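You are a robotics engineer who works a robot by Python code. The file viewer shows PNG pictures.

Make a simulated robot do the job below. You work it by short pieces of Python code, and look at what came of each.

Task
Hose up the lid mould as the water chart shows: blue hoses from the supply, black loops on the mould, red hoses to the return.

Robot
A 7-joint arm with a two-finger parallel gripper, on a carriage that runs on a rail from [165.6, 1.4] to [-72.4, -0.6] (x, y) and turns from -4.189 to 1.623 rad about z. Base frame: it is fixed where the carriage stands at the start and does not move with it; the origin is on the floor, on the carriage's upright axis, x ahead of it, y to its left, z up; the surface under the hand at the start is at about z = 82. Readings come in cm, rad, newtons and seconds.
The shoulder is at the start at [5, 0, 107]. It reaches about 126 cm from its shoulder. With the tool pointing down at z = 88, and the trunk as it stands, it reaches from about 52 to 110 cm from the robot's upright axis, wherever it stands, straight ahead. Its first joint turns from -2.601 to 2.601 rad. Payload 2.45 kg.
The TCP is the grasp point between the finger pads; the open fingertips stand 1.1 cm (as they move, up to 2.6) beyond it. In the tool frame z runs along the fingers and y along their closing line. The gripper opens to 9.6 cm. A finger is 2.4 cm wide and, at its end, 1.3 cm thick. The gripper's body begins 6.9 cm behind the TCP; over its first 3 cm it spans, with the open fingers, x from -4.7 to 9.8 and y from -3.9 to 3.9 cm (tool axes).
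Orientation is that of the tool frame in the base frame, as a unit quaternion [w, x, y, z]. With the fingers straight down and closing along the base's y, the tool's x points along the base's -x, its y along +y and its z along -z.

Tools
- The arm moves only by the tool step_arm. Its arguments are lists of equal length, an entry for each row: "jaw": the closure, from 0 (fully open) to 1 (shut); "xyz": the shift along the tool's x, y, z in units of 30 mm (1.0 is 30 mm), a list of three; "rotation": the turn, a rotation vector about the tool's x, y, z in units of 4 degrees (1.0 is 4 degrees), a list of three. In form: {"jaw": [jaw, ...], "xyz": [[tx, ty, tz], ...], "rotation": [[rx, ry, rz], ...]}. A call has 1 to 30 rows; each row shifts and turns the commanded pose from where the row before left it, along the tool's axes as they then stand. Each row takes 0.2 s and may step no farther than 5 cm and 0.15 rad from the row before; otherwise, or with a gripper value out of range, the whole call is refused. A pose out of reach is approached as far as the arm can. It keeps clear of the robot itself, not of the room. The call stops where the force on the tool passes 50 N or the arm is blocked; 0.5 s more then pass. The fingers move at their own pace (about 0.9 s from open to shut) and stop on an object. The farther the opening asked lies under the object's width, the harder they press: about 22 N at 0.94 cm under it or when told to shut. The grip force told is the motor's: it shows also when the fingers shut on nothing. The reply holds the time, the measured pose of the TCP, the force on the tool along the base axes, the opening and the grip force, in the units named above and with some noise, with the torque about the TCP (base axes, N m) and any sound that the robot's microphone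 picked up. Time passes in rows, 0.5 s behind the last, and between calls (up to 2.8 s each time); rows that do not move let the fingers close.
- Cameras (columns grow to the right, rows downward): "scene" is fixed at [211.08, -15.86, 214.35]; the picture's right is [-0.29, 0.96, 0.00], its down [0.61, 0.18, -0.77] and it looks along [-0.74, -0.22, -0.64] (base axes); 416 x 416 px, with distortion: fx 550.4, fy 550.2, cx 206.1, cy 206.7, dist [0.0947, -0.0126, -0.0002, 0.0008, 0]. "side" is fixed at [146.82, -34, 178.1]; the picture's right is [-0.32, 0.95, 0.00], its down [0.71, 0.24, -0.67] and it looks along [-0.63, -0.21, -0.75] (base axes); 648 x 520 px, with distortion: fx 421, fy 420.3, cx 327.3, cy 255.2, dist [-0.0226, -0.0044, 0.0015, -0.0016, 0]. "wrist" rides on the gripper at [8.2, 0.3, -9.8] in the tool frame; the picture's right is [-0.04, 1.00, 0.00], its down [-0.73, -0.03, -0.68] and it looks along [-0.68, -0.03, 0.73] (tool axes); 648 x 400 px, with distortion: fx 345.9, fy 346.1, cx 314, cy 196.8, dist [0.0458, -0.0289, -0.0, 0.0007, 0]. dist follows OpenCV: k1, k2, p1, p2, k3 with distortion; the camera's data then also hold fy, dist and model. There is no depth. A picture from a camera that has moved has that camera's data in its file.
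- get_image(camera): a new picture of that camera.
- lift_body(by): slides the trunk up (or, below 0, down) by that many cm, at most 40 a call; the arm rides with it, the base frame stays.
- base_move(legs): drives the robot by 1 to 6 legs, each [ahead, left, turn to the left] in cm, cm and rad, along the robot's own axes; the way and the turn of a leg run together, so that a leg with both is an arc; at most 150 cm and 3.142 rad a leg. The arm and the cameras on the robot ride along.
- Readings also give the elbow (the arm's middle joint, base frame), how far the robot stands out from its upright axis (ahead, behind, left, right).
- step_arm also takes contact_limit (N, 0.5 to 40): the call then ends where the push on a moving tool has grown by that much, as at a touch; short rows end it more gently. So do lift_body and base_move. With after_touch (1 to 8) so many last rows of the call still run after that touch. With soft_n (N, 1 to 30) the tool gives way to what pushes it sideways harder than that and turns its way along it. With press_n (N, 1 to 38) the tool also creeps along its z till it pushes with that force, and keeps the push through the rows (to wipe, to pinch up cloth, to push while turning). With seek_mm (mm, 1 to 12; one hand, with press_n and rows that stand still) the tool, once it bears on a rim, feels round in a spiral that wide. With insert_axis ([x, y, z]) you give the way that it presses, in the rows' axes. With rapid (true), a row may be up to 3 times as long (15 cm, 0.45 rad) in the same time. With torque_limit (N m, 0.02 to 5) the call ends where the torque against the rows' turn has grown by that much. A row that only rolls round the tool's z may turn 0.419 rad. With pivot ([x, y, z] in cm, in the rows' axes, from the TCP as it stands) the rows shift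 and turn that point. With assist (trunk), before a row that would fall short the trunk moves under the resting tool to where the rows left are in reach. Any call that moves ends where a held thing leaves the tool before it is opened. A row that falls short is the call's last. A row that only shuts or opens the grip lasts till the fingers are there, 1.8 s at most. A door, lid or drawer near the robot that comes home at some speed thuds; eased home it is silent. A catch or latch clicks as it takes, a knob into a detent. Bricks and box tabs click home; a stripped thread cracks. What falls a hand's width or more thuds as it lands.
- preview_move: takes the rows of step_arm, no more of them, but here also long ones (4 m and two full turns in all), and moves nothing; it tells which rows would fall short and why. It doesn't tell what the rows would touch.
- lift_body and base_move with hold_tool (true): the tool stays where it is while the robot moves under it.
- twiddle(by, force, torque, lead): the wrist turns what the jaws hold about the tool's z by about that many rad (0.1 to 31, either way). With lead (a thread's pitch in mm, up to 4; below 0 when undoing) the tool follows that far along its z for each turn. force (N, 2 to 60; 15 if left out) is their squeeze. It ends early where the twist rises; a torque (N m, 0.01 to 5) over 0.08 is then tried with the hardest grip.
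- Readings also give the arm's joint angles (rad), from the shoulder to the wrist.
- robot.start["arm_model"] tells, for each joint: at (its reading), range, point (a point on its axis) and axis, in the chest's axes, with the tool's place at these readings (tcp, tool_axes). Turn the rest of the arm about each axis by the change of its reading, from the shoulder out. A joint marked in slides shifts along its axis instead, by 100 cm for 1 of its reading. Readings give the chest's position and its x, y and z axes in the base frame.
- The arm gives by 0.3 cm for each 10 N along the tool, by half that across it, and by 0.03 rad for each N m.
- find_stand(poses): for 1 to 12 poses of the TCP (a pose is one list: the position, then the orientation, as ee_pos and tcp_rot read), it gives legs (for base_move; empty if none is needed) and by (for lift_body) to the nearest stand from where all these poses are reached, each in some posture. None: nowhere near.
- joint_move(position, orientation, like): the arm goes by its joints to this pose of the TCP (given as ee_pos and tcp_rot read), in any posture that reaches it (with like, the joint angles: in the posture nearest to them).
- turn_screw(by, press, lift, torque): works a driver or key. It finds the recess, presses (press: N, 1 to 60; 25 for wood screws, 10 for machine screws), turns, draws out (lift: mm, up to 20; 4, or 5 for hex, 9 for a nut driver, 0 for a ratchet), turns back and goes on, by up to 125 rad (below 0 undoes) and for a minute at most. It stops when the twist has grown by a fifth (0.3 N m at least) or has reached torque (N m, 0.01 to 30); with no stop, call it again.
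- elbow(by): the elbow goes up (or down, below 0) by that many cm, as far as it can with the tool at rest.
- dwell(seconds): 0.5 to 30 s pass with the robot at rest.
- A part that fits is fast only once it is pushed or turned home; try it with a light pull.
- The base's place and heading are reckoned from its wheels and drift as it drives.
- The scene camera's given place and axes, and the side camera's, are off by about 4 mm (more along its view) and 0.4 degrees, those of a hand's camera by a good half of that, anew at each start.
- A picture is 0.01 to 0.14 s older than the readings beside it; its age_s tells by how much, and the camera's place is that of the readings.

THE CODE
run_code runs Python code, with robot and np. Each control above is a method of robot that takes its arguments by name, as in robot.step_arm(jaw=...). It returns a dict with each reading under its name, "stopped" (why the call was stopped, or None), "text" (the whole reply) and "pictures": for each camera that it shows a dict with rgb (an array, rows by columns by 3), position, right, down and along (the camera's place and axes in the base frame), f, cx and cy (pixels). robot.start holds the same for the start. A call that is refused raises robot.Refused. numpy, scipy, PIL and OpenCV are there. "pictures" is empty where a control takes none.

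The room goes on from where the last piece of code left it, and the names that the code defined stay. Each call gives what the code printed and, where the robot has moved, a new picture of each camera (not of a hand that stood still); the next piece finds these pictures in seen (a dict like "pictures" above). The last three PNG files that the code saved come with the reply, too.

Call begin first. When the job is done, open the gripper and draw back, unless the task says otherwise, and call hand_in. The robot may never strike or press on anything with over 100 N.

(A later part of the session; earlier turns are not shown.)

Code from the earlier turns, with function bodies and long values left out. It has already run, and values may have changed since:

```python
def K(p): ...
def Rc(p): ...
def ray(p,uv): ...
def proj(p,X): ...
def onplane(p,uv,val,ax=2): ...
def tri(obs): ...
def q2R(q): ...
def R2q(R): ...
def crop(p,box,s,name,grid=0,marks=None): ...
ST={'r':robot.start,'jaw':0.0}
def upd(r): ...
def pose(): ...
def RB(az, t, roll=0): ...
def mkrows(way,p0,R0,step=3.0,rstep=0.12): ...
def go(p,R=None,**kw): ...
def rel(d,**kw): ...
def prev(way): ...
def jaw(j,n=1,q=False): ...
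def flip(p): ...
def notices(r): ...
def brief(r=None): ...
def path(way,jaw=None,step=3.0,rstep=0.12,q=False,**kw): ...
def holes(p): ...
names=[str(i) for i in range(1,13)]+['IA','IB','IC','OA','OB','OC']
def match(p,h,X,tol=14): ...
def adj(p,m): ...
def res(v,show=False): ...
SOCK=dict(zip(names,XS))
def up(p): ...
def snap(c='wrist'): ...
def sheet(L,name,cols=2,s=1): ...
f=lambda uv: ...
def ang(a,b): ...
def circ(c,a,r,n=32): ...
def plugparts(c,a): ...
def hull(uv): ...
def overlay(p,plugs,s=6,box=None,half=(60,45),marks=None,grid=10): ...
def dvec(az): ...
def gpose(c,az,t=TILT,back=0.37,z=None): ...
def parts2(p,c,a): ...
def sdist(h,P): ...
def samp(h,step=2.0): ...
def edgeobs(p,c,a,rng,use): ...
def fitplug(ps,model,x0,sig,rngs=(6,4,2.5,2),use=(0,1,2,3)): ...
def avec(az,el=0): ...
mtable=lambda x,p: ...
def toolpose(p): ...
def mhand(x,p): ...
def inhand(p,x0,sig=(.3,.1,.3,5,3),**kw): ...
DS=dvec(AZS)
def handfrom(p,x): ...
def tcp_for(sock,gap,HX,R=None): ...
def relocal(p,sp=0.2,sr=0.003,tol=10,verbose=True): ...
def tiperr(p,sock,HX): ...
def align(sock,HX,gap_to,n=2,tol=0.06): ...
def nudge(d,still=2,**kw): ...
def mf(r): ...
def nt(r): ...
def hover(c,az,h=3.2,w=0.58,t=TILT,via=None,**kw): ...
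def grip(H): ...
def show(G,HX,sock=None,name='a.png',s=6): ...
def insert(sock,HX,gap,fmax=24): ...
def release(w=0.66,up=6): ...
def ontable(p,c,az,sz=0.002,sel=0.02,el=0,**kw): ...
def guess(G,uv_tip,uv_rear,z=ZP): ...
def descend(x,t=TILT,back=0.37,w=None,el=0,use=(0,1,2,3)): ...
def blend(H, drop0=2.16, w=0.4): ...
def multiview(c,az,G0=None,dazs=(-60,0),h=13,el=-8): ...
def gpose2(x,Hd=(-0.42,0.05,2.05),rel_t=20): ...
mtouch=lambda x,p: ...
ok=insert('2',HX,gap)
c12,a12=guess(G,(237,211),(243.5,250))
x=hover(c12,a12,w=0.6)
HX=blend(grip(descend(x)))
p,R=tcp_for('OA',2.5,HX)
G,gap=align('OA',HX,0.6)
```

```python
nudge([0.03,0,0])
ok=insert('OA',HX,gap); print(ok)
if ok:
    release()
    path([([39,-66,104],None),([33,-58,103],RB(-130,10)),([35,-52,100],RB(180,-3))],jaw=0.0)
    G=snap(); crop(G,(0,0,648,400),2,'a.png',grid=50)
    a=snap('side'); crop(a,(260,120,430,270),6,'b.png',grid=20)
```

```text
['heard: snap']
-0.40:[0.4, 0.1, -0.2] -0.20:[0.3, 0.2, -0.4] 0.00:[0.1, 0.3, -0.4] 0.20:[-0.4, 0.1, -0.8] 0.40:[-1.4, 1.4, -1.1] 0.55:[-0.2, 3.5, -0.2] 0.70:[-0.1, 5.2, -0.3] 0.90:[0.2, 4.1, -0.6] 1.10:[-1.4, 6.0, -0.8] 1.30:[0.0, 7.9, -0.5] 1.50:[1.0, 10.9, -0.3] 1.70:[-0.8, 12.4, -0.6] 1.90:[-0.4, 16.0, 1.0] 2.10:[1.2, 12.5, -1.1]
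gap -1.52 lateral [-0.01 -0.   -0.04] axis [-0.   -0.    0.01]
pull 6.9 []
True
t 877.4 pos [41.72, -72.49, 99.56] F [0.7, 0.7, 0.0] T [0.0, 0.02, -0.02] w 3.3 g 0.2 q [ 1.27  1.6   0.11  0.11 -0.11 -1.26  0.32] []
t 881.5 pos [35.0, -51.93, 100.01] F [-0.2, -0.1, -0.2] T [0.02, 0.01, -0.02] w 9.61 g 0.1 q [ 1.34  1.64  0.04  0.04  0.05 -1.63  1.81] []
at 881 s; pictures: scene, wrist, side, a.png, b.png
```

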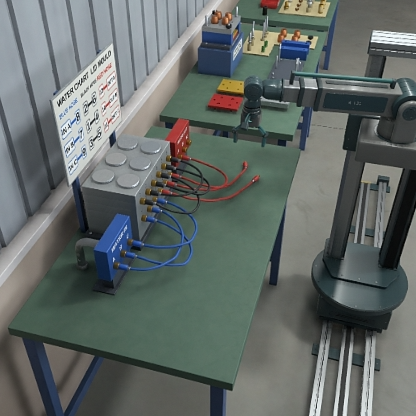

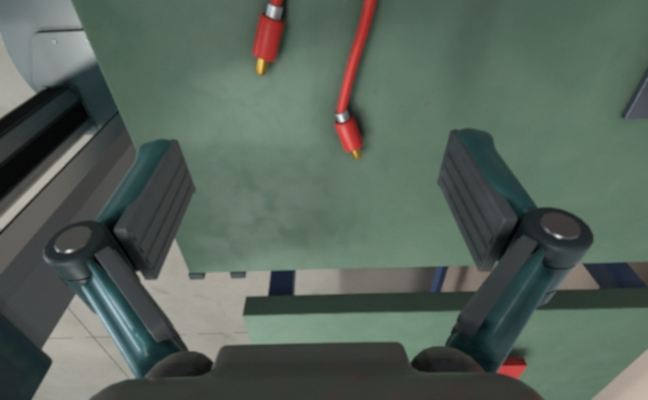

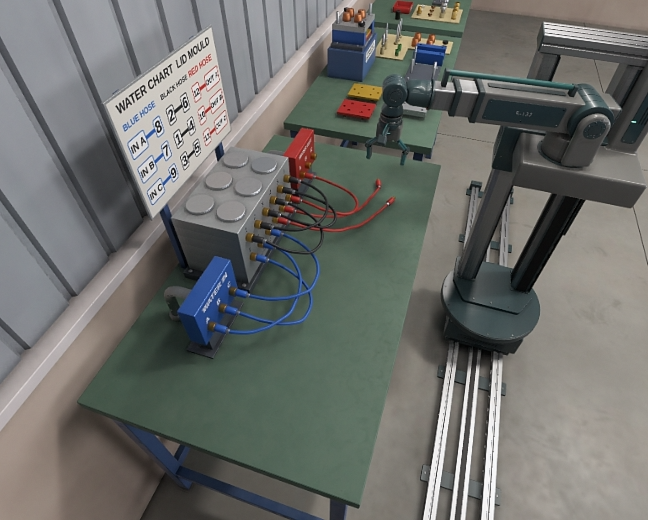

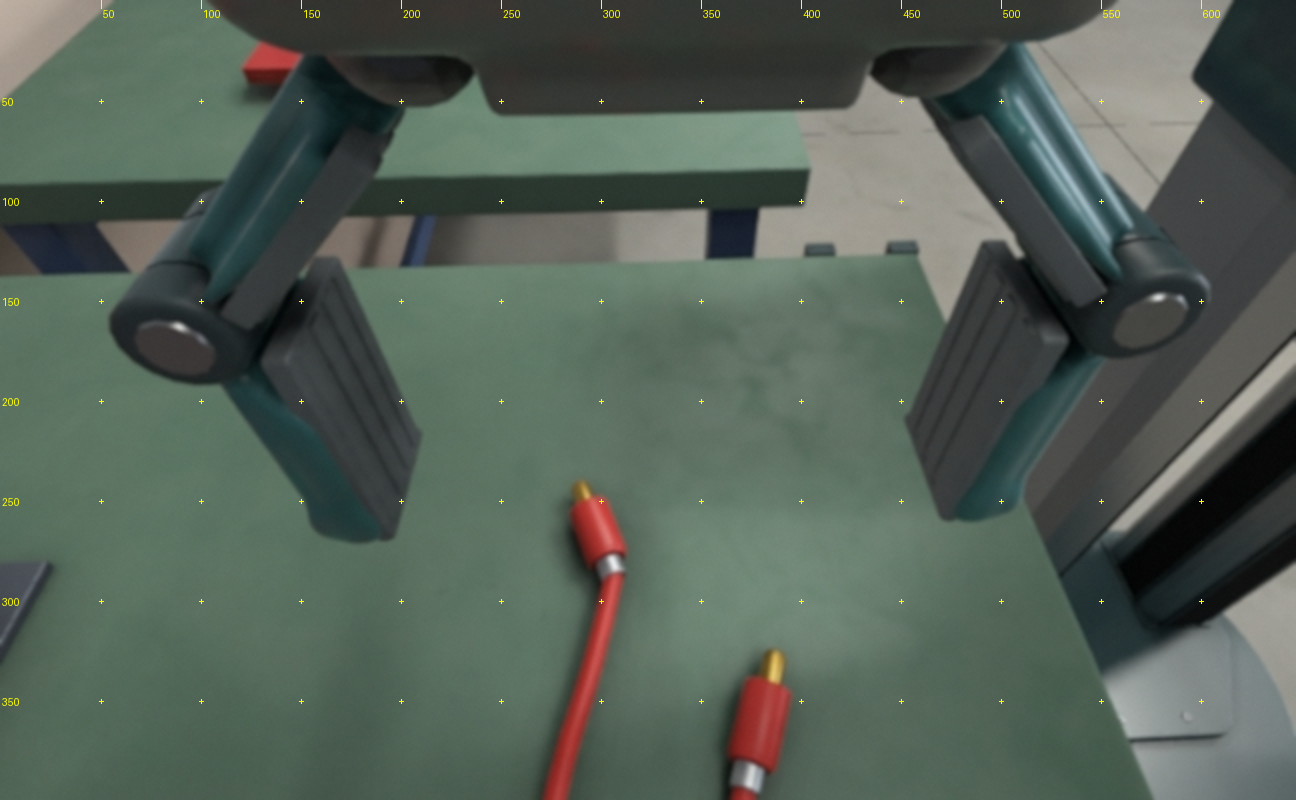

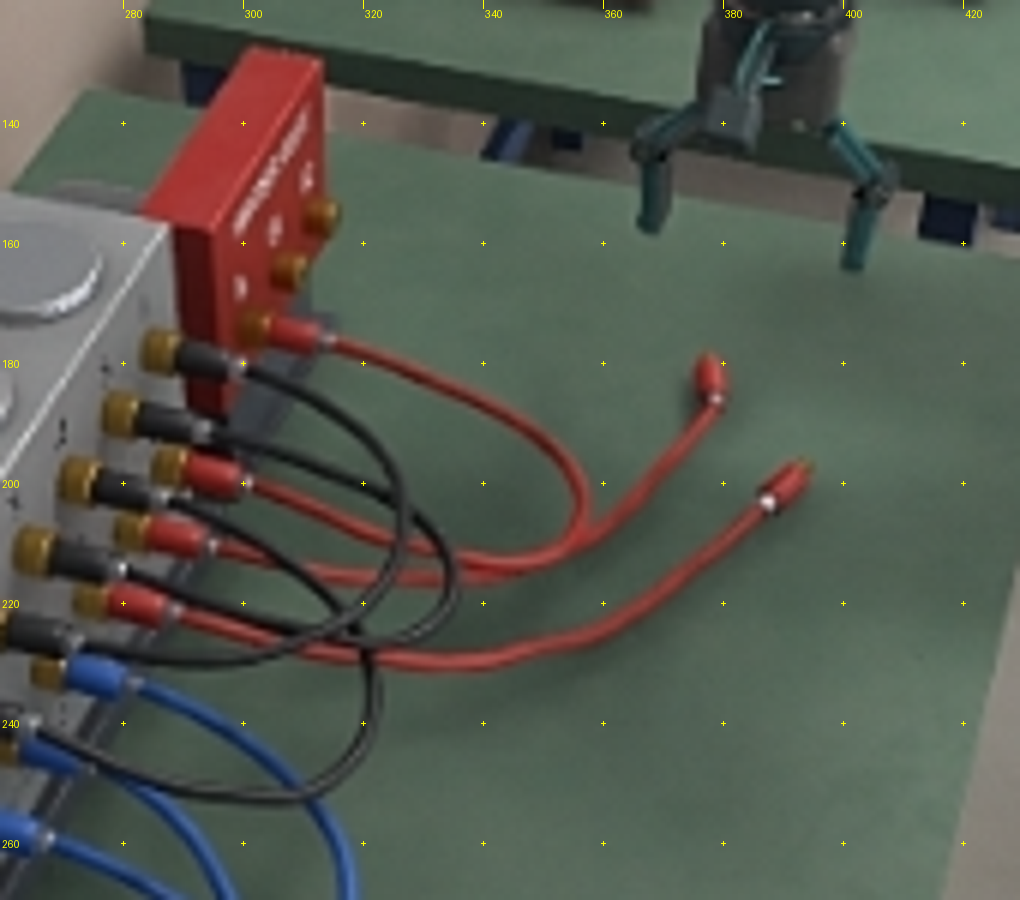

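```python
c11,a11=guess(G,(289,240.5),(306,288)); c10,a10=guess(G,(387,324.5),(371,395))
x=hover(c11,a11,w=0.62)
```

```text
guess [ 27.23 -54.92  82.77] -161.1 len 5.12
guess [ 35.38 -48.76  82.77] 159.6 len 5.15
t 884.0 pos [28.31, -54.54, 88.12] F [0.0, -0.9, 0.3] T [0.0, -0.01, -0.02] w 3.68 g 0.0 q [ 1.31  1.4   0.04  0.04 -0.36 -1.39  1.57] []
plug [  27.16  -54.89   82.77 -160.54    0.  ] err 0.39 151
at 884 s; pictures: scene, wrist, side, a.png
```

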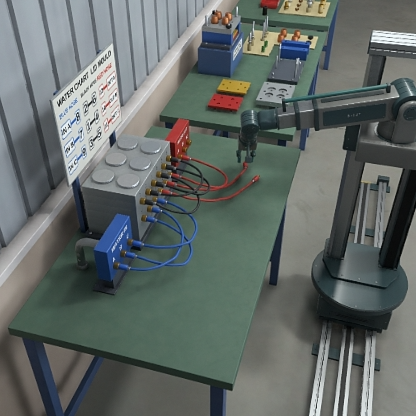

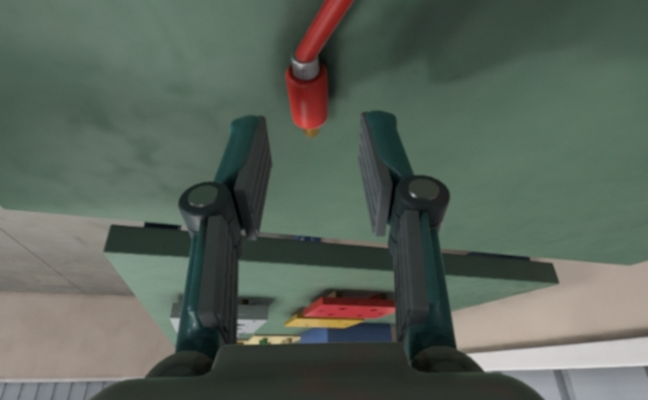

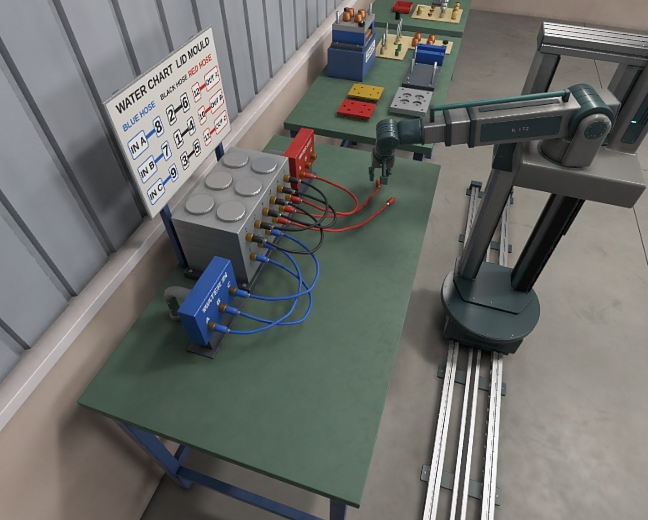

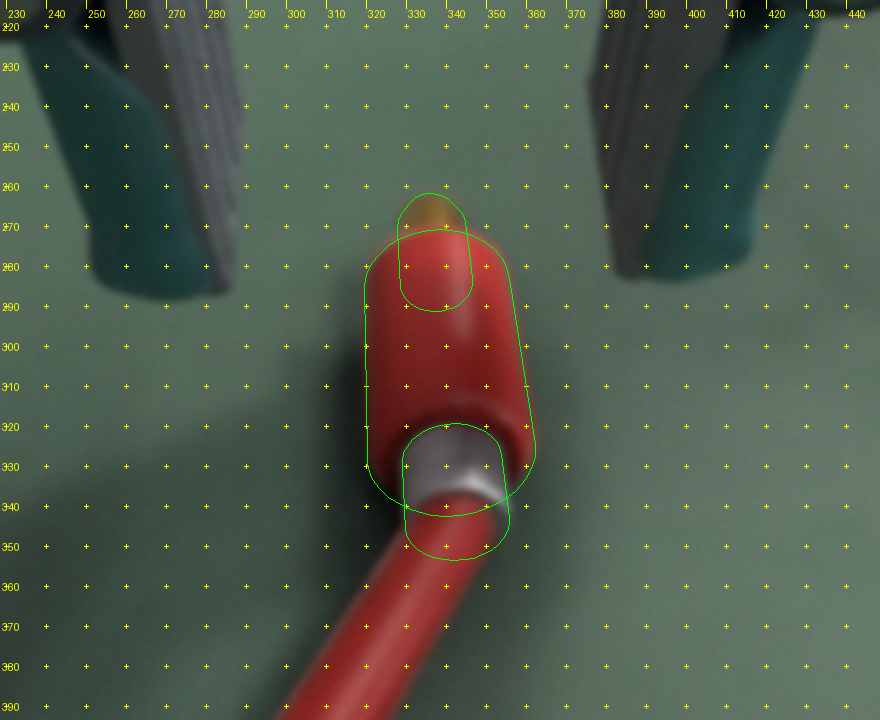

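```python
HX=blend(grip(descend(x))); print(HX)
rel([0,-1,3],step=1.5,q=True)
p,R=tcp_for('OC',2.5,HX)
path([([28,-62,89.5],RB(225,20)),([29.5,-67.5,91],RB(255,20)),(p,R)],step=1.5,rstep=0.1)
G,gap=align('OC',HX,0.6); show(G,HX,'OC');
```

```text
t 886.3 pos [28.22, -54.6, 85.05] F [-0.3, 0.0, 0.6] T [-0.02, -0.01, 0.01] w 3.68 g 0.0 q [ 1.32  1.35  0.05  0.05 -0.35 -1.33  1.57] []
plug [  27.14  -54.87   82.77 -160.5     0.  ] err 0.27 134
H [-0.4  -0.07  2.61 19.75  0.11] drop 2.33 fwd 1.26 side -0.08
plug [  27.32  -54.87   82.77 -160.58   -0.  ] err 0.46 140
H [-0.23  0.06  2.19 19.56  0.05] drop 1.99 fwd 0.95 side 0.05
t 887.8 pos [28.16, -54.44, 84.86] F [-0.1, 0.5, 1.7] T [0.0, 0.03, -0.01] w 1.81 g 21.7 q [ 1.32  1.34  0.05  0.05 -0.35 -1.33  1.57] ['mean force: [-0.05, 0.25, 1.22]']
[-0.33  0.11  2.34 19.56  0.  ]
t 892.3 pos [30.62, -70.44, 94.13] F [0.4, -0.3, -0.5] T [0.03, -0.02, -0.05] w 1.81 g 22.3 q [ 1.43  1.52  0.09  0.09 -0.05 -1.18  0.16] []
holes [('OC', np.float64(0.97))] shift [-0.02  0.01 -0.03] rot [ 0.01 -0.01 -0.  ] res 0.0
gap 2.64 lateral [-0.15 -0.    0.13] axis [-0.   -0.    0.01]
gap 0.71 lateral [-0.09 -0.    0.03] axis [-0.01  0.    0.01]
gap 0.59 lateral [0.07 0.   0.05] axis [-0.01 -0.    0.01]
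at 895 s; pictures: scene, wrist, side, b.png, a.png
```

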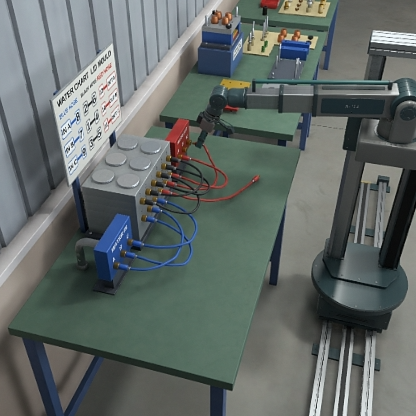

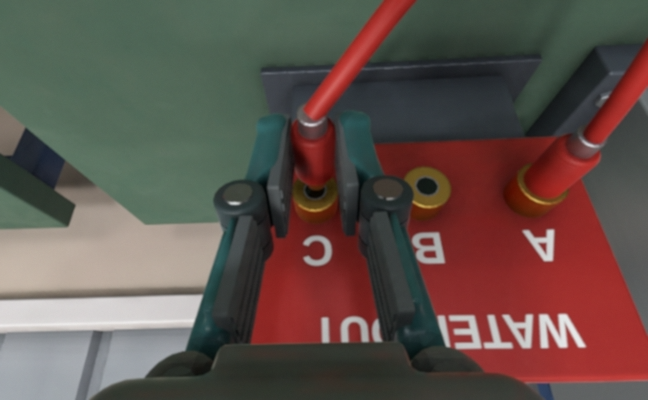

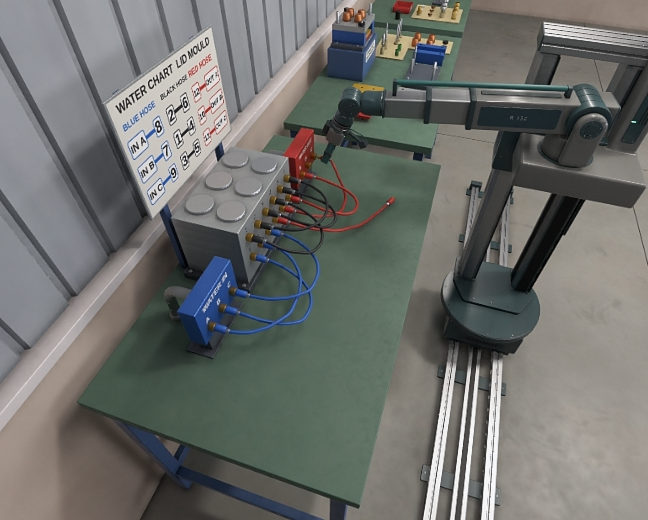

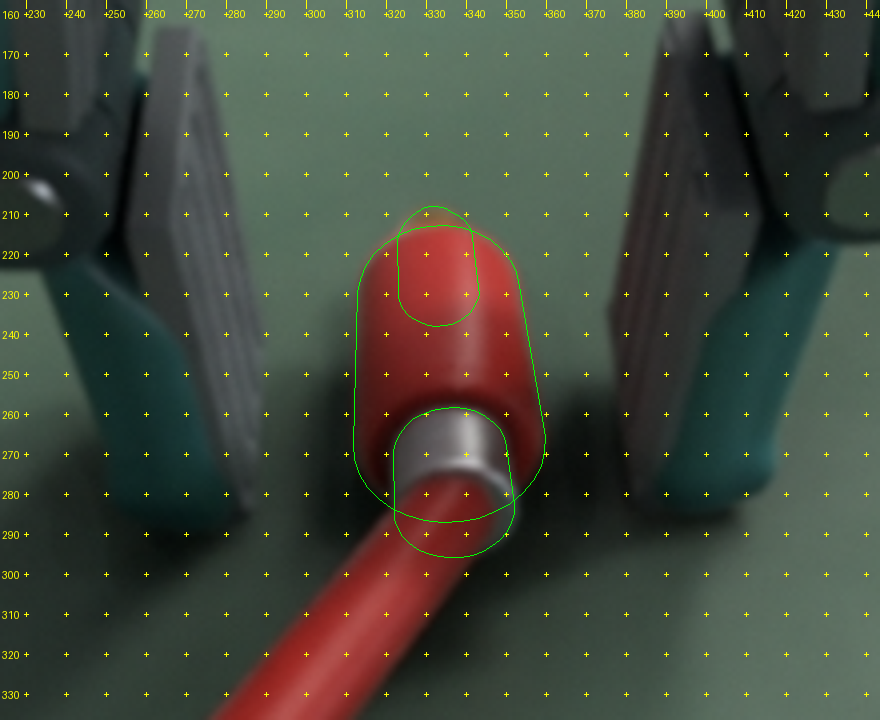

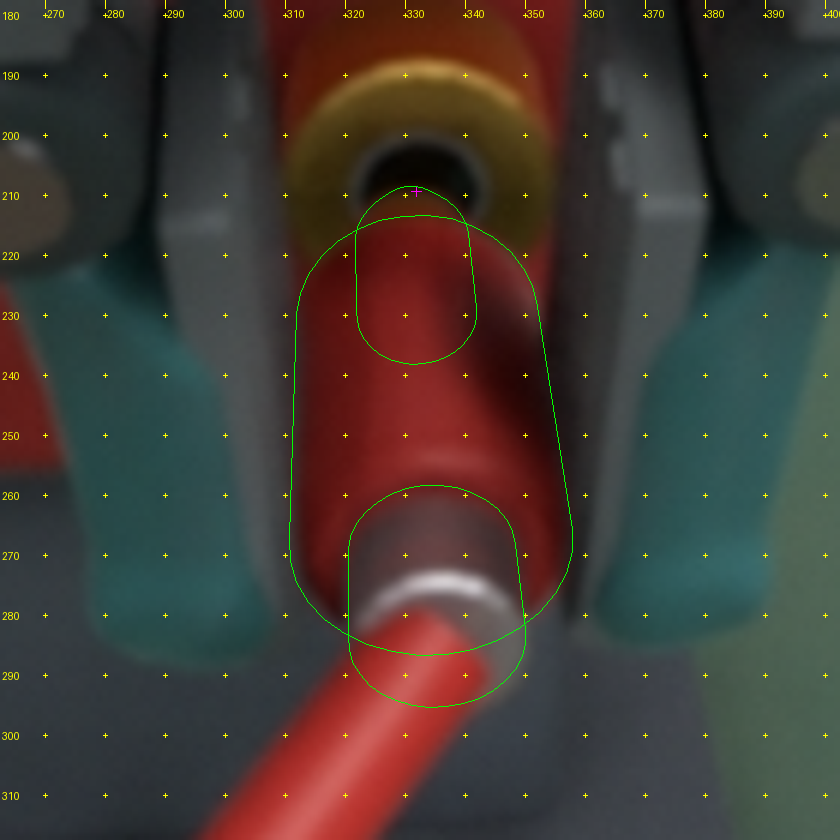

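```python
nudge([-0.09,0,0])
ok=insert('OC',HX,gap); print(ok)
if ok:
    release()
    path([([31,-66,104],None),([35,-57,104],RB(-130,10)),([41,-50,100],RB(170,-3))],jaw=0.0)
    G=snap(); crop(G,(0,0,648,400),2,'a.png',grid=50)
    a=snap('side'); crop(a,(260,120,430,270),6,'b.png',grid=20)
```

```text
['heard: snap']
-0.39:[0.2, 0.1, 0.0] -0.19:[-0.0, 0.1, 0.2] 0.01:[0.2, -0.1, -0.2] 0.21:[-0.2, 0.1, -0.0] 0.41:[-0.8, 1.6, -0.1] 0.56:[-0.0, 3.7, -0.3] 0.71:[1.6, 6.1, 1.9] 0.74:[0.1, 4.2, -0.1] 0.94:[-0.1, 5.7, -0.3] 1.14:[-0.2, 7.4, 1.6] 1.34:[-0.9, 10.1, 1.5] 1.54:[-0.4, 12.8, -0.7] 1.74:[-0.2, 15.1, -1.0] 1.94:[-0.8, 12.5, -1.2]
gap -1.48 lateral [-0.01 -0.    0.05] axis [-0.   -0.    0.01]
pull 4.1 []
True
t 916.2 pos [30.72, -72.67, 99.65] F [1.0, -0.4, 0.4] T [0.04, 0.03, -0.03] w 3.26 g 0.0 q [ 1.44  1.61  0.1   0.1  -0.05 -1.26  0.15] []
t 920.4 pos [40.93, -49.89, 100.22] F [0.0, 0.7, 0.8] T [0.02, 0.01, -0.02] w 9.56 g 0.1 q [ 1.22  1.65  0.04  0.04  0.04 -1.62  2.1 ] []
at 920 s; pictures: scene, wrist, side, a.png, b.png
```

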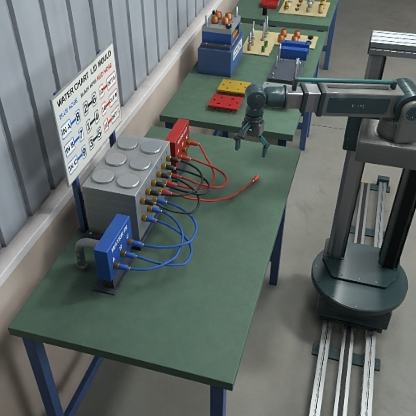

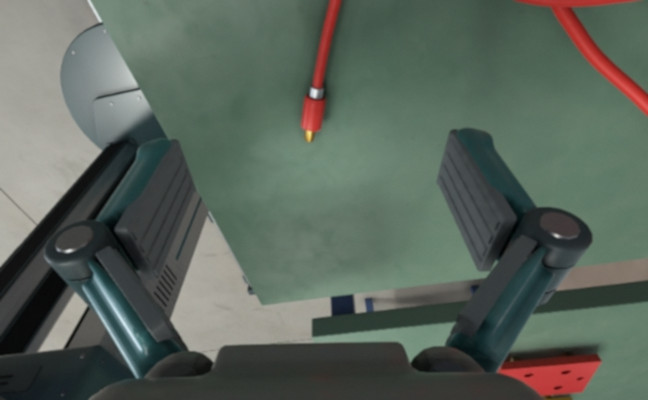

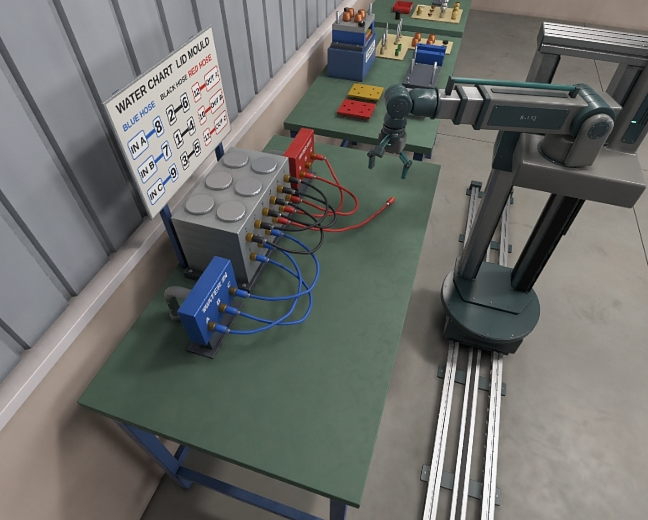

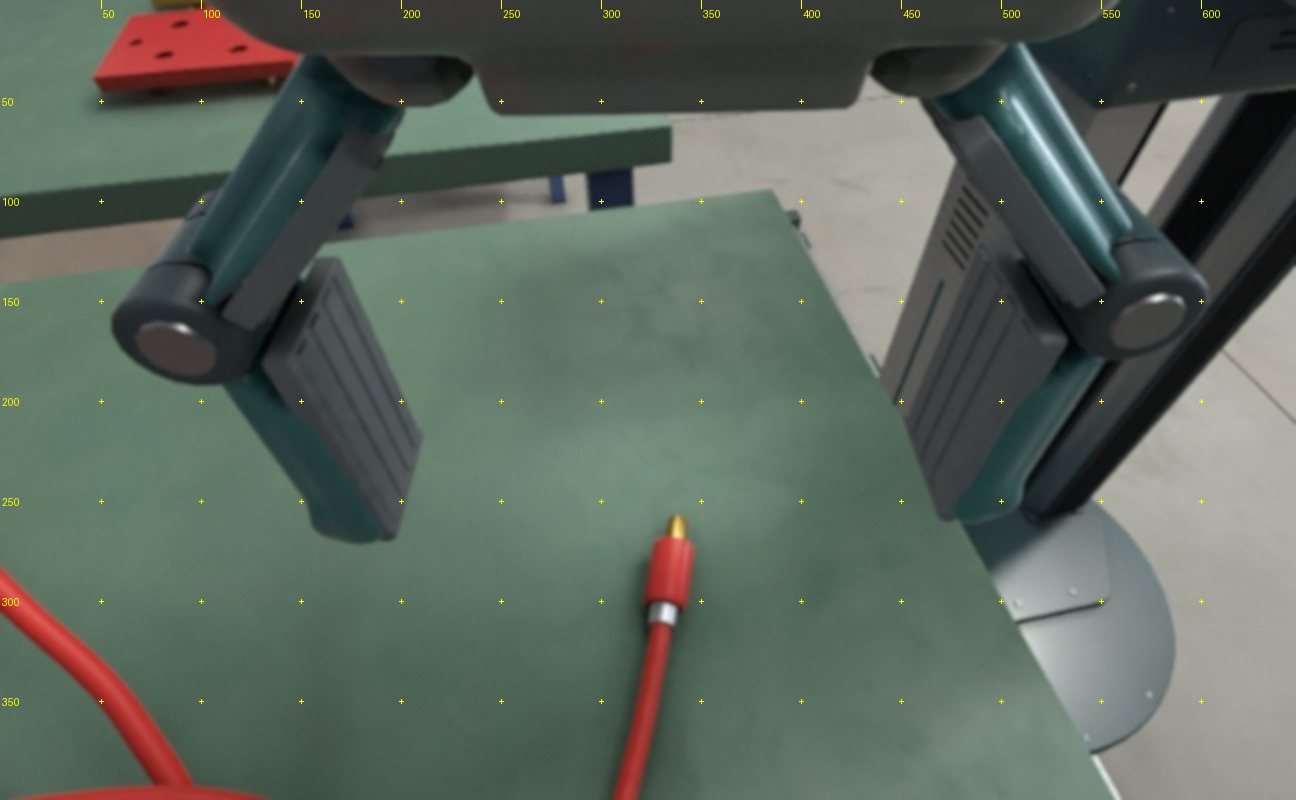

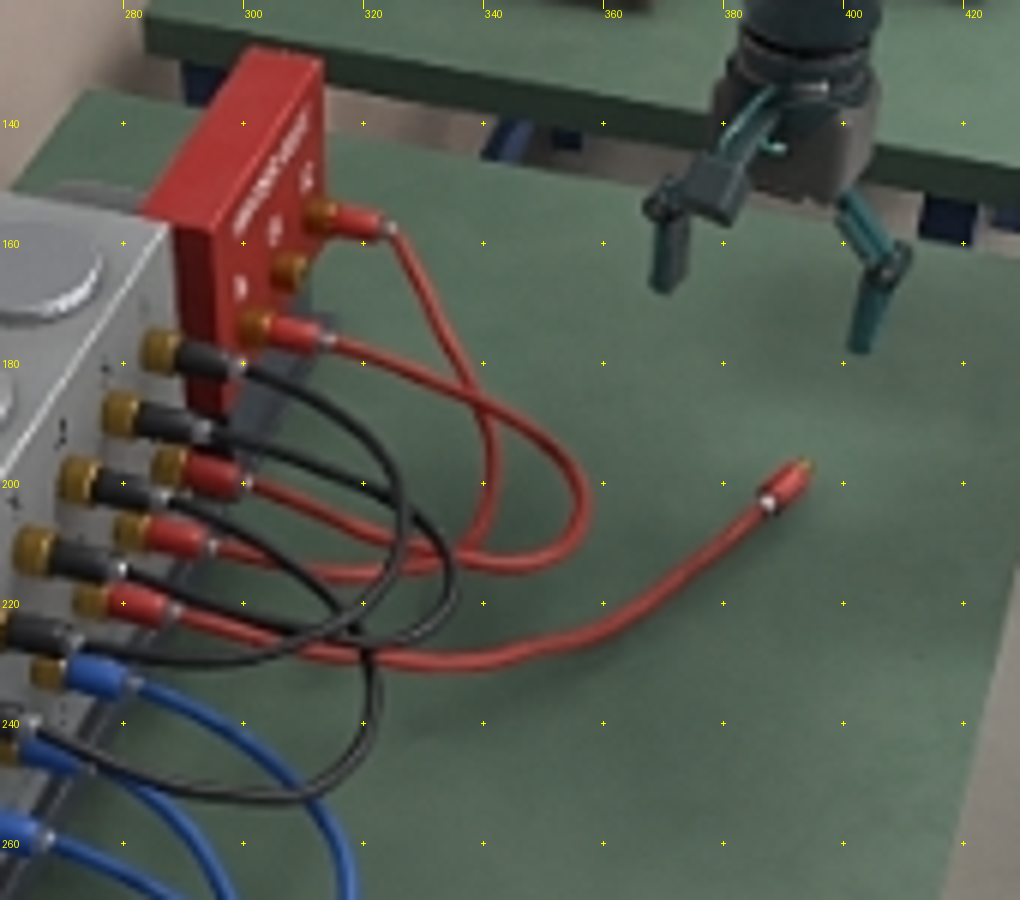

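```python
print([onplane(a,uv,90.5) for uv in [(357,203),(354,194),(354,211)]])
c10,a10=guess(G,(339,257),(330,312))
x=hover(c10,a10,w=0.62)
print(ST['G']['position'])
a=snap('side'); crop(a,(260,120,430,270),6,'b.png',grid=20);
```

```text
[array([ 48.75, -57.18,  90.5 ]), array([ 44.85, -59.29,  90.5 ]), array([ 52.64, -57.03,  90.5 ])]
guess [ 35.25 -48.72  82.77] 159.1 len 5.16
t 922.4 pos [36.4, -49.27, 88.06] F [0.9, 0.5, 0.3] T [0.01, -0.03, 0.0] w 3.65 g 0.1 q [ 1.18  1.41  0.06  0.06 -0.26 -1.65  2.35] []
plug [ 35.3  -48.78  82.77 158.97   0.  ] err 0.49 146
[ 46.39 -53.5   94.3 ]
at 922 s; pictures: scene, wrist, side, a.png, b.png
```

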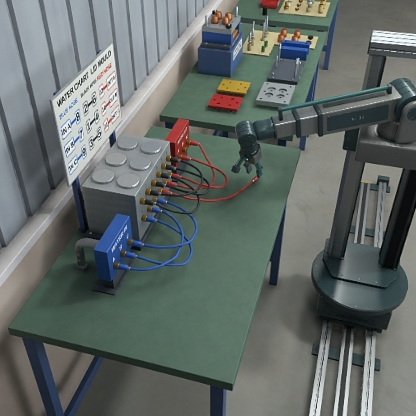

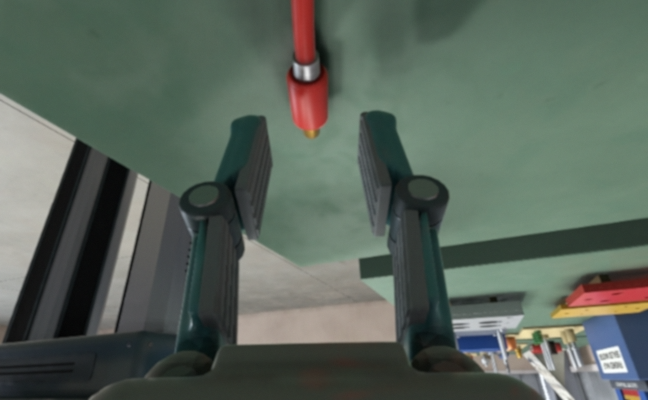

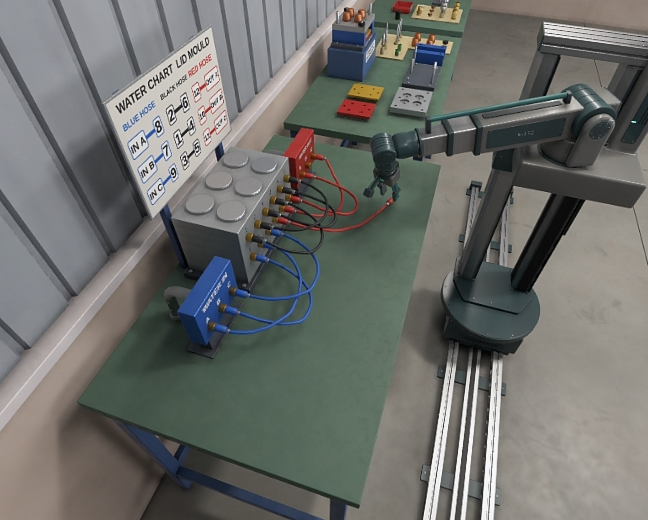

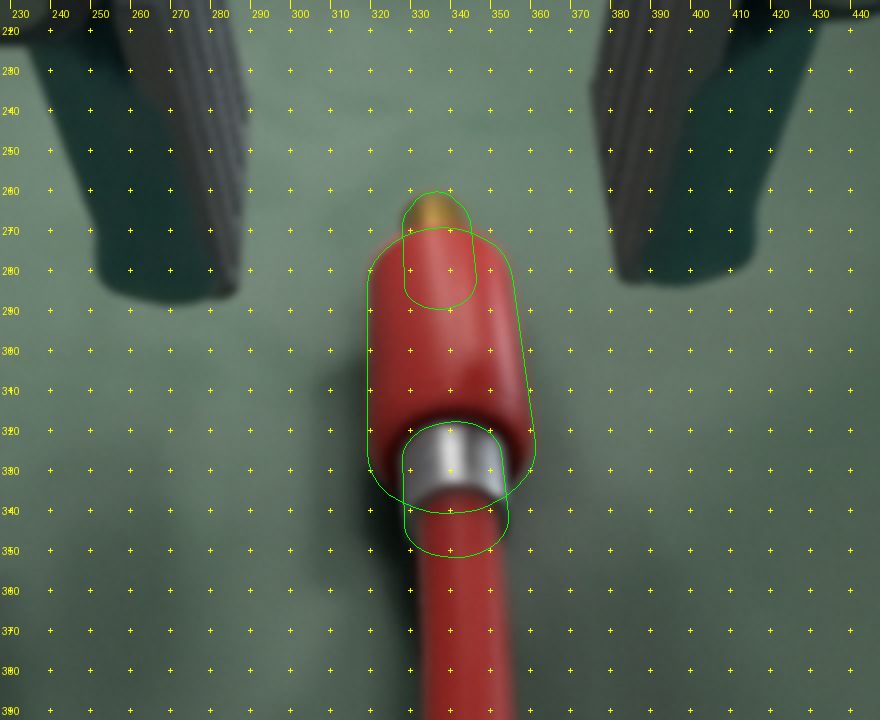

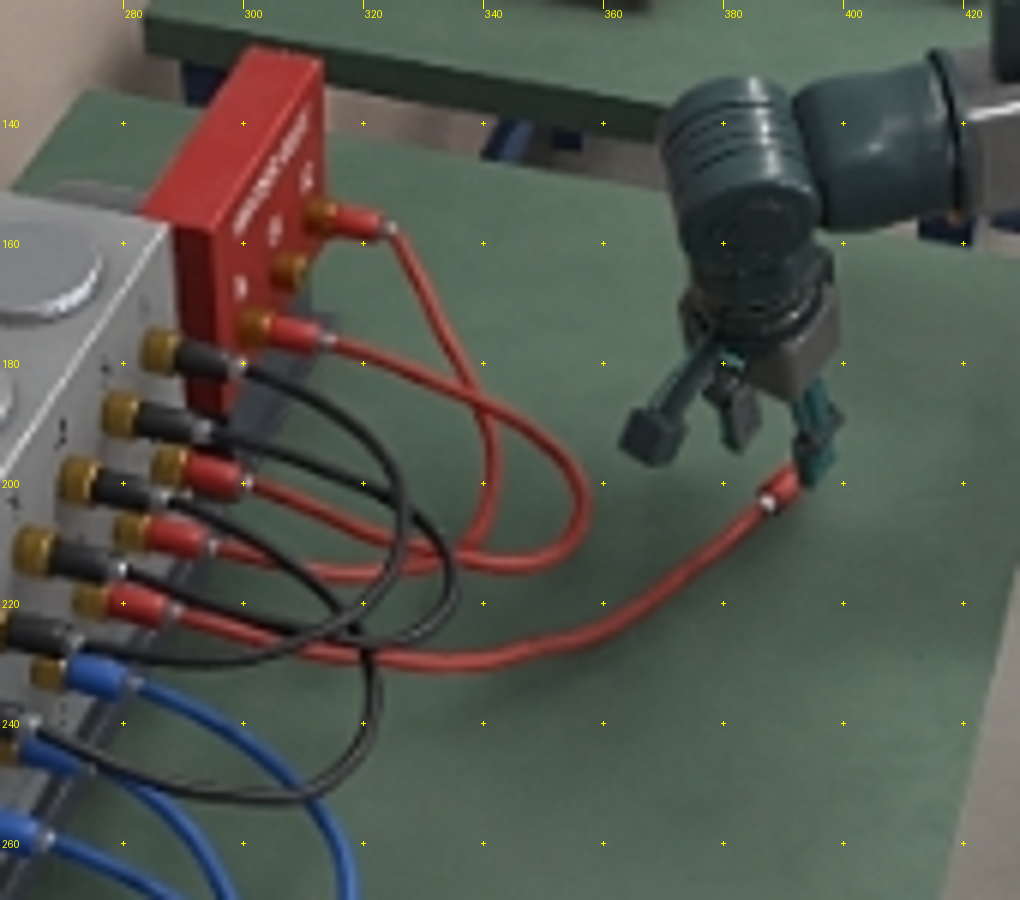

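```python
HX=blend(grip(descend(x))); print(HX)
rel([1,0,7],step=1.5,q=True)
p,R=tcp_for('OB',2.2,HX)
path([([38.5,-50,100],RB(175,20)),([36,-58,101],RB(210,20)),([35.5,-66,100],RB(250,20)),(p+[0,0.5,3.5],R)],step=1.5,rstep=0.1)
go(p,R,step=1.0,contact_limit=4)
G,gap=align('OB',HX,0.6); show(G,HX,'OB');
```

```text
t 924.6 pos [36.29, -49.11, 84.93] F [-0.1, 0.4, 0.7] T [-0.03, -0.01, 0.02] w 3.65 g 0.1 q [ 1.18  1.35  0.06  0.06 -0.25 -1.6   2.36] []
plug [ 35.34 -48.68  82.77 159.02   0.  ] err 0.47 137
H [-0.38  0.04  2.44 20.25 -0.16] drop 2.16 fwd 1.2 side 0.05
t 925.4 pos [36.28, -49.12, 84.93] F [-0.9, 0.0, -0.8] T [-0.01, 0.01, -0.01] w 1.79 g 21.8 q [ 1.18  1.35  0.06  0.06 -0.24 -1.6   2.36] ['mean force: [-0.06, 0.01, 0.29]']
[-0.38  0.11  2.44 20.25  0.  ]
t 932.1 pos [36.13, -70.5, 97.68] F [0.1, -0.5, -1.6] T [-0.03, 0.0, -0.06] w 1.77 g 21.8 q [ 1.35  1.57  0.09  0.09 -0.09 -1.23  0.24] []
t 934.1 pos [36.12, -70.72, 94.21] F [0.1, 0.1, -0.4] T [-0.02, 0.01, -0.03] w 1.77 g 22.3 q [ 1.35  1.52  0.1   0.1  -0.09 -1.18  0.25] []
holes [('OB', np.float64(0.98))] shift [ 0.01  0.02 -0.04] rot [0.01 0.   0.  ] res 0.01
gap 2.29 lateral [-0.1  -0.    0.12] axis [-0.  0.  0.]
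no holes
gap 0.67 lateral [-0.01 -0.    0.1 ] axis [-0.  0.  0.]
no holes
gap 0.52 lateral [-0.21 -0.   -0.09] axis [-0. -0.  0.]
at 937 s; pictures: scene, wrist, side, b.png, a.png
```

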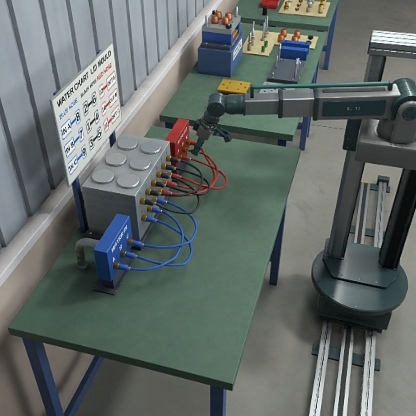

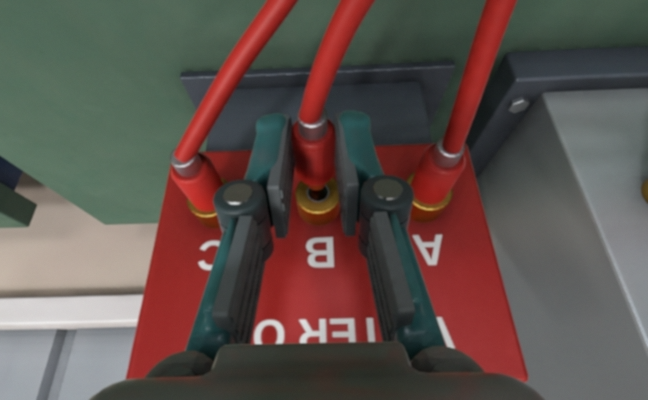

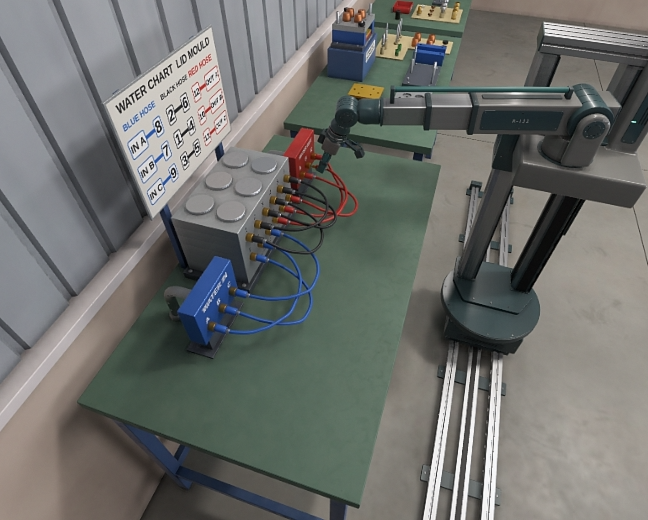

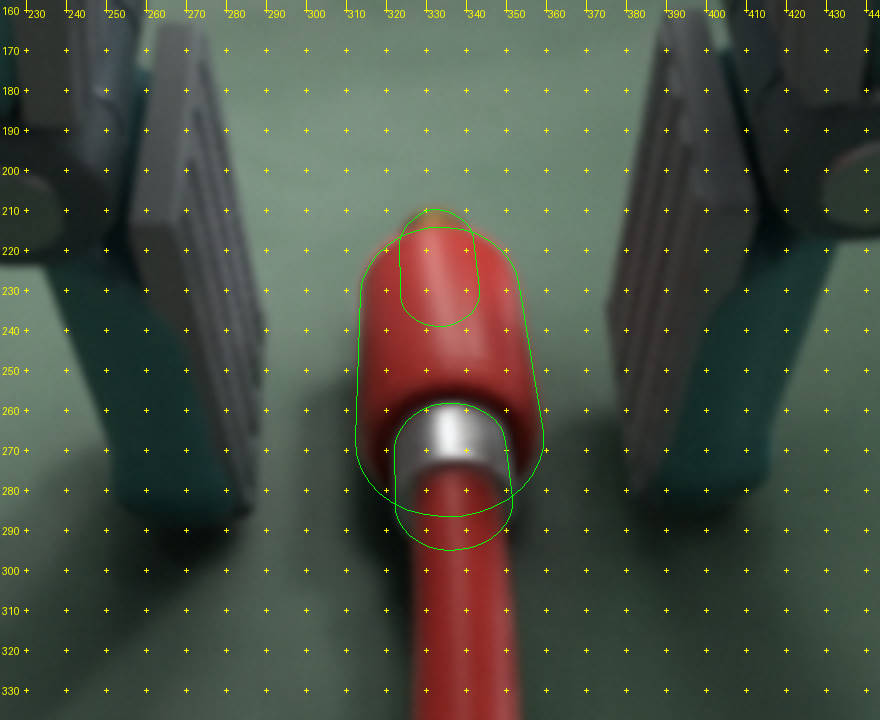

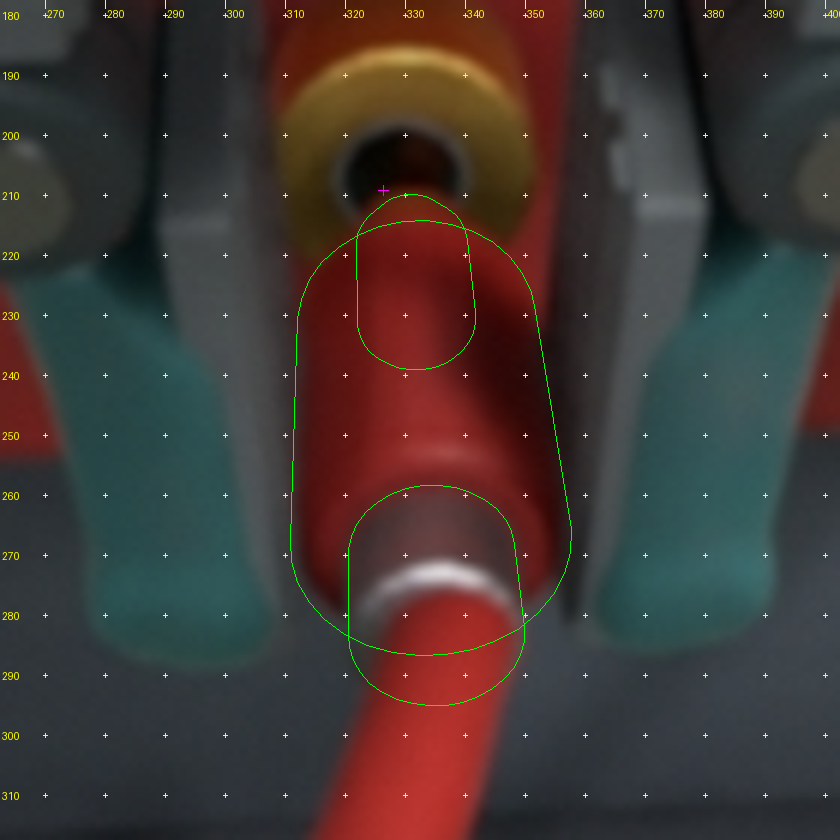

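```python
nudge([0.05,0,0.12])
ok=insert('OB',HX,0.6); print(ok)
if ok:
    release(up=8)
    path([([38,-64,110],None),([48,-56,116],RB(-90,5))],jaw=0.0)
    G=snap(); crop(G,(0,0,648,400),2,'a.png')
```

```text
['heard: snap']
-0.40:[0.4, 0.4, 0.0] -0.20:[0.1, -0.2, 0.0] 0.00:[0.0, 0.0, 0.2] 0.20:[0.2, 0.1, 0.2] 0.40:[0.2, 1.8, 1.1] 0.55:[0.5, 3.3, 0.6] 0.70:[0.6, 4.6, 0.3] 0.90:[0.3, 4.8, -0.2] 1.10:[0.2, 5.8, 0.2] 1.30:[-0.6, 9.7, -0.1] 1.50:[0.0, 13.4, -0.2] 1.70:[-0.2, 15.1, -0.2] 1.90:[-1.0, 12.6, -0.4]
no holes
gap -1.51 lateral [-0.01 -0.   -0.13] axis [-0. -0.  0.]
pull 5.0 []
True
t 957.5 pos [36.27, -71.51, 101.63] F [-1.2, -0.7, -0.3] T [-0.02, 0.01, 0.01] w 3.28 g 0.0 q [ 1.35  1.64  0.1   0.1  -0.08 -1.29  0.23] []
t 959.9 pos [48.08, -56.3, 115.9] F [0.1, 0.1, 0.4] T [0.0, -0.01, 0.02] w 9.63 g 0.1 q [ 1.12  1.88  0.09  0.09 -0.04 -1.81  0.44] []
at 960 s; pictures: scene, wrist, side, a.png
```

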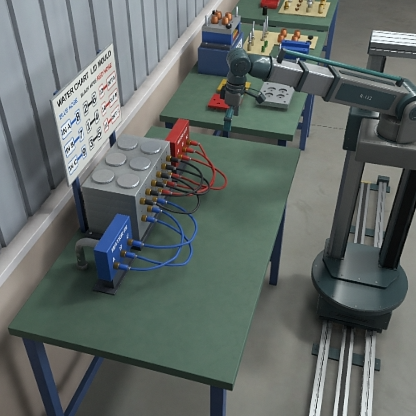

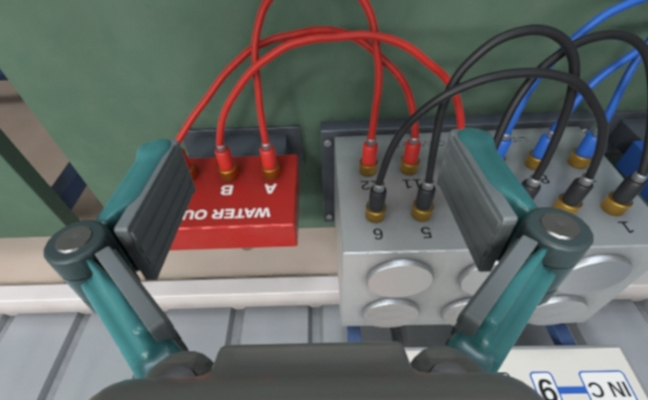

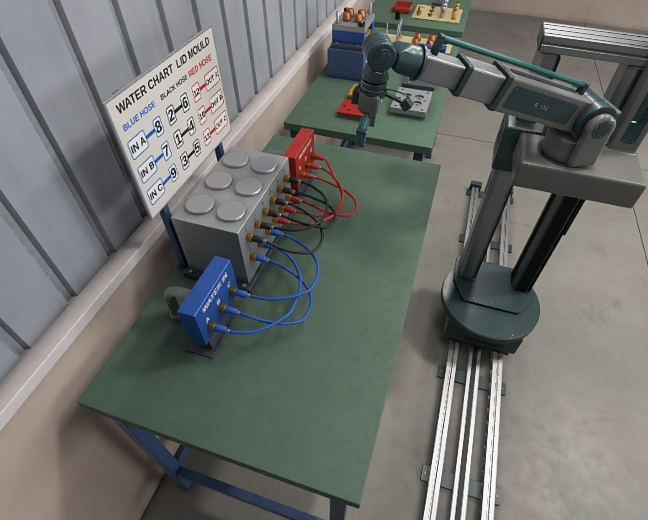

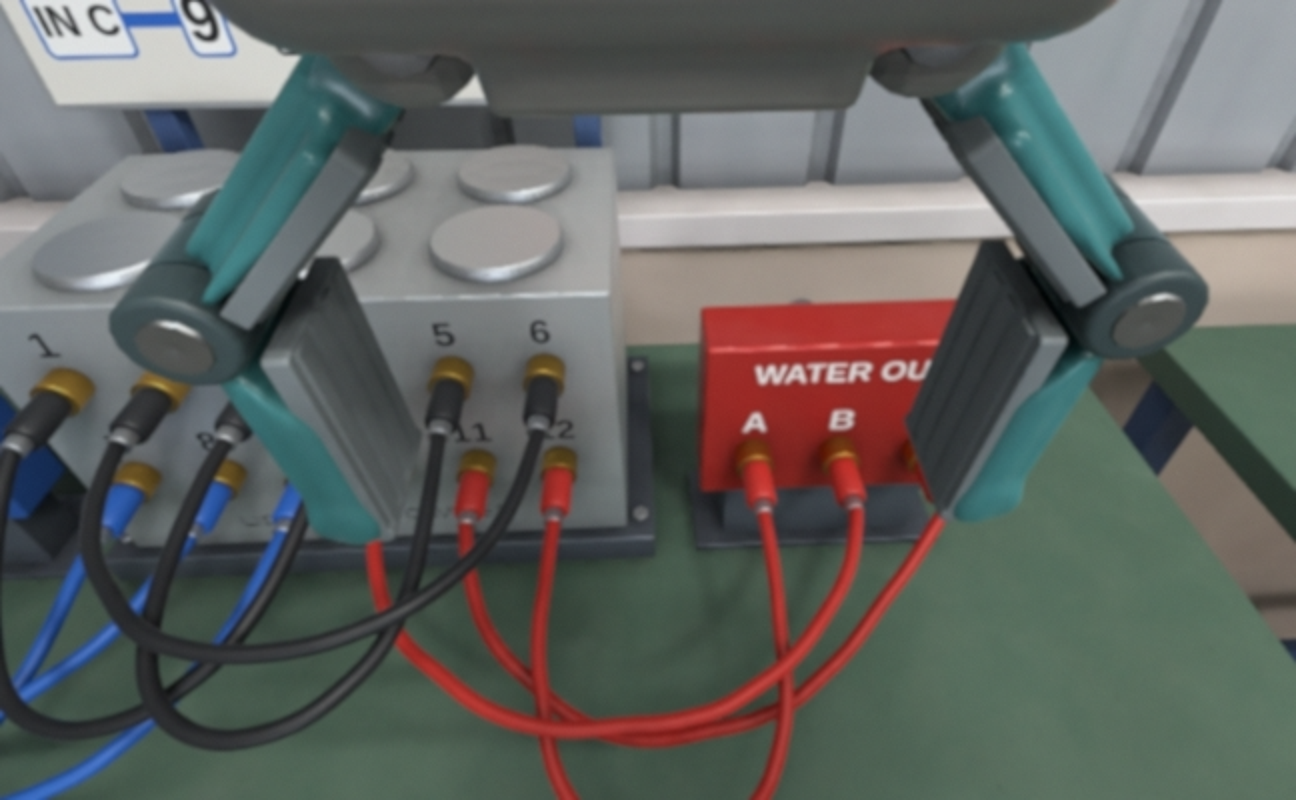

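```python
ims=[]
for p,R in [([37,-68,109],RB(-90,-5)),([60,-68,115],RB(-90,-3)),([75,-68,115],RB(-90,-3)),([96,-67,109],RB(-90,-5))]:
    path([([p[0],p[1],116],R)] ,q=True); go(p,R,q=True); upd(robot.dwell(seconds=0.5)); G=snap()
    ims.append(overlay(G,[(SOCK[n]-DS*1.4,DS) for n in names if abs(SOCK[n][0]-p[0])<13],s=2,box=(110,110,560,400),grid=0))
    go([p[0],p[1],116],R,q=True)
sheet(ims,'a.png')
path([([75,-56,118],RB(-90,10)),([50,-52,120],RB(-90,10))]); upd(robot.dwell(seconds=3)); brief()
a=snap('side'); crop(a,(170,110,390,370),5,'b.png');
```

```text
t 980.0 pos [49.82, -51.88, 119.95] F [-0.6, -0.3, -0.3] T [0.01, 0.01, 0.0] w 9.63 g 0.0 q [ 1.04  1.97  0.08  0.08 -0.09 -1.81  0.5 ] []
t 983.0 pos [49.87, -51.9, 119.95] F [-0.8, 0.3, -0.1] T [-0.02, 0.04, 0.03] w 9.63 g 0.0 q [ 1.04  1.97  0.08  0.08 -0.09 -1.81  0.5 ] ['mean force: [0.04, -0.08, 0.03]']
at 983 s; pictures: scene, wrist, side, a.png, b.png
```

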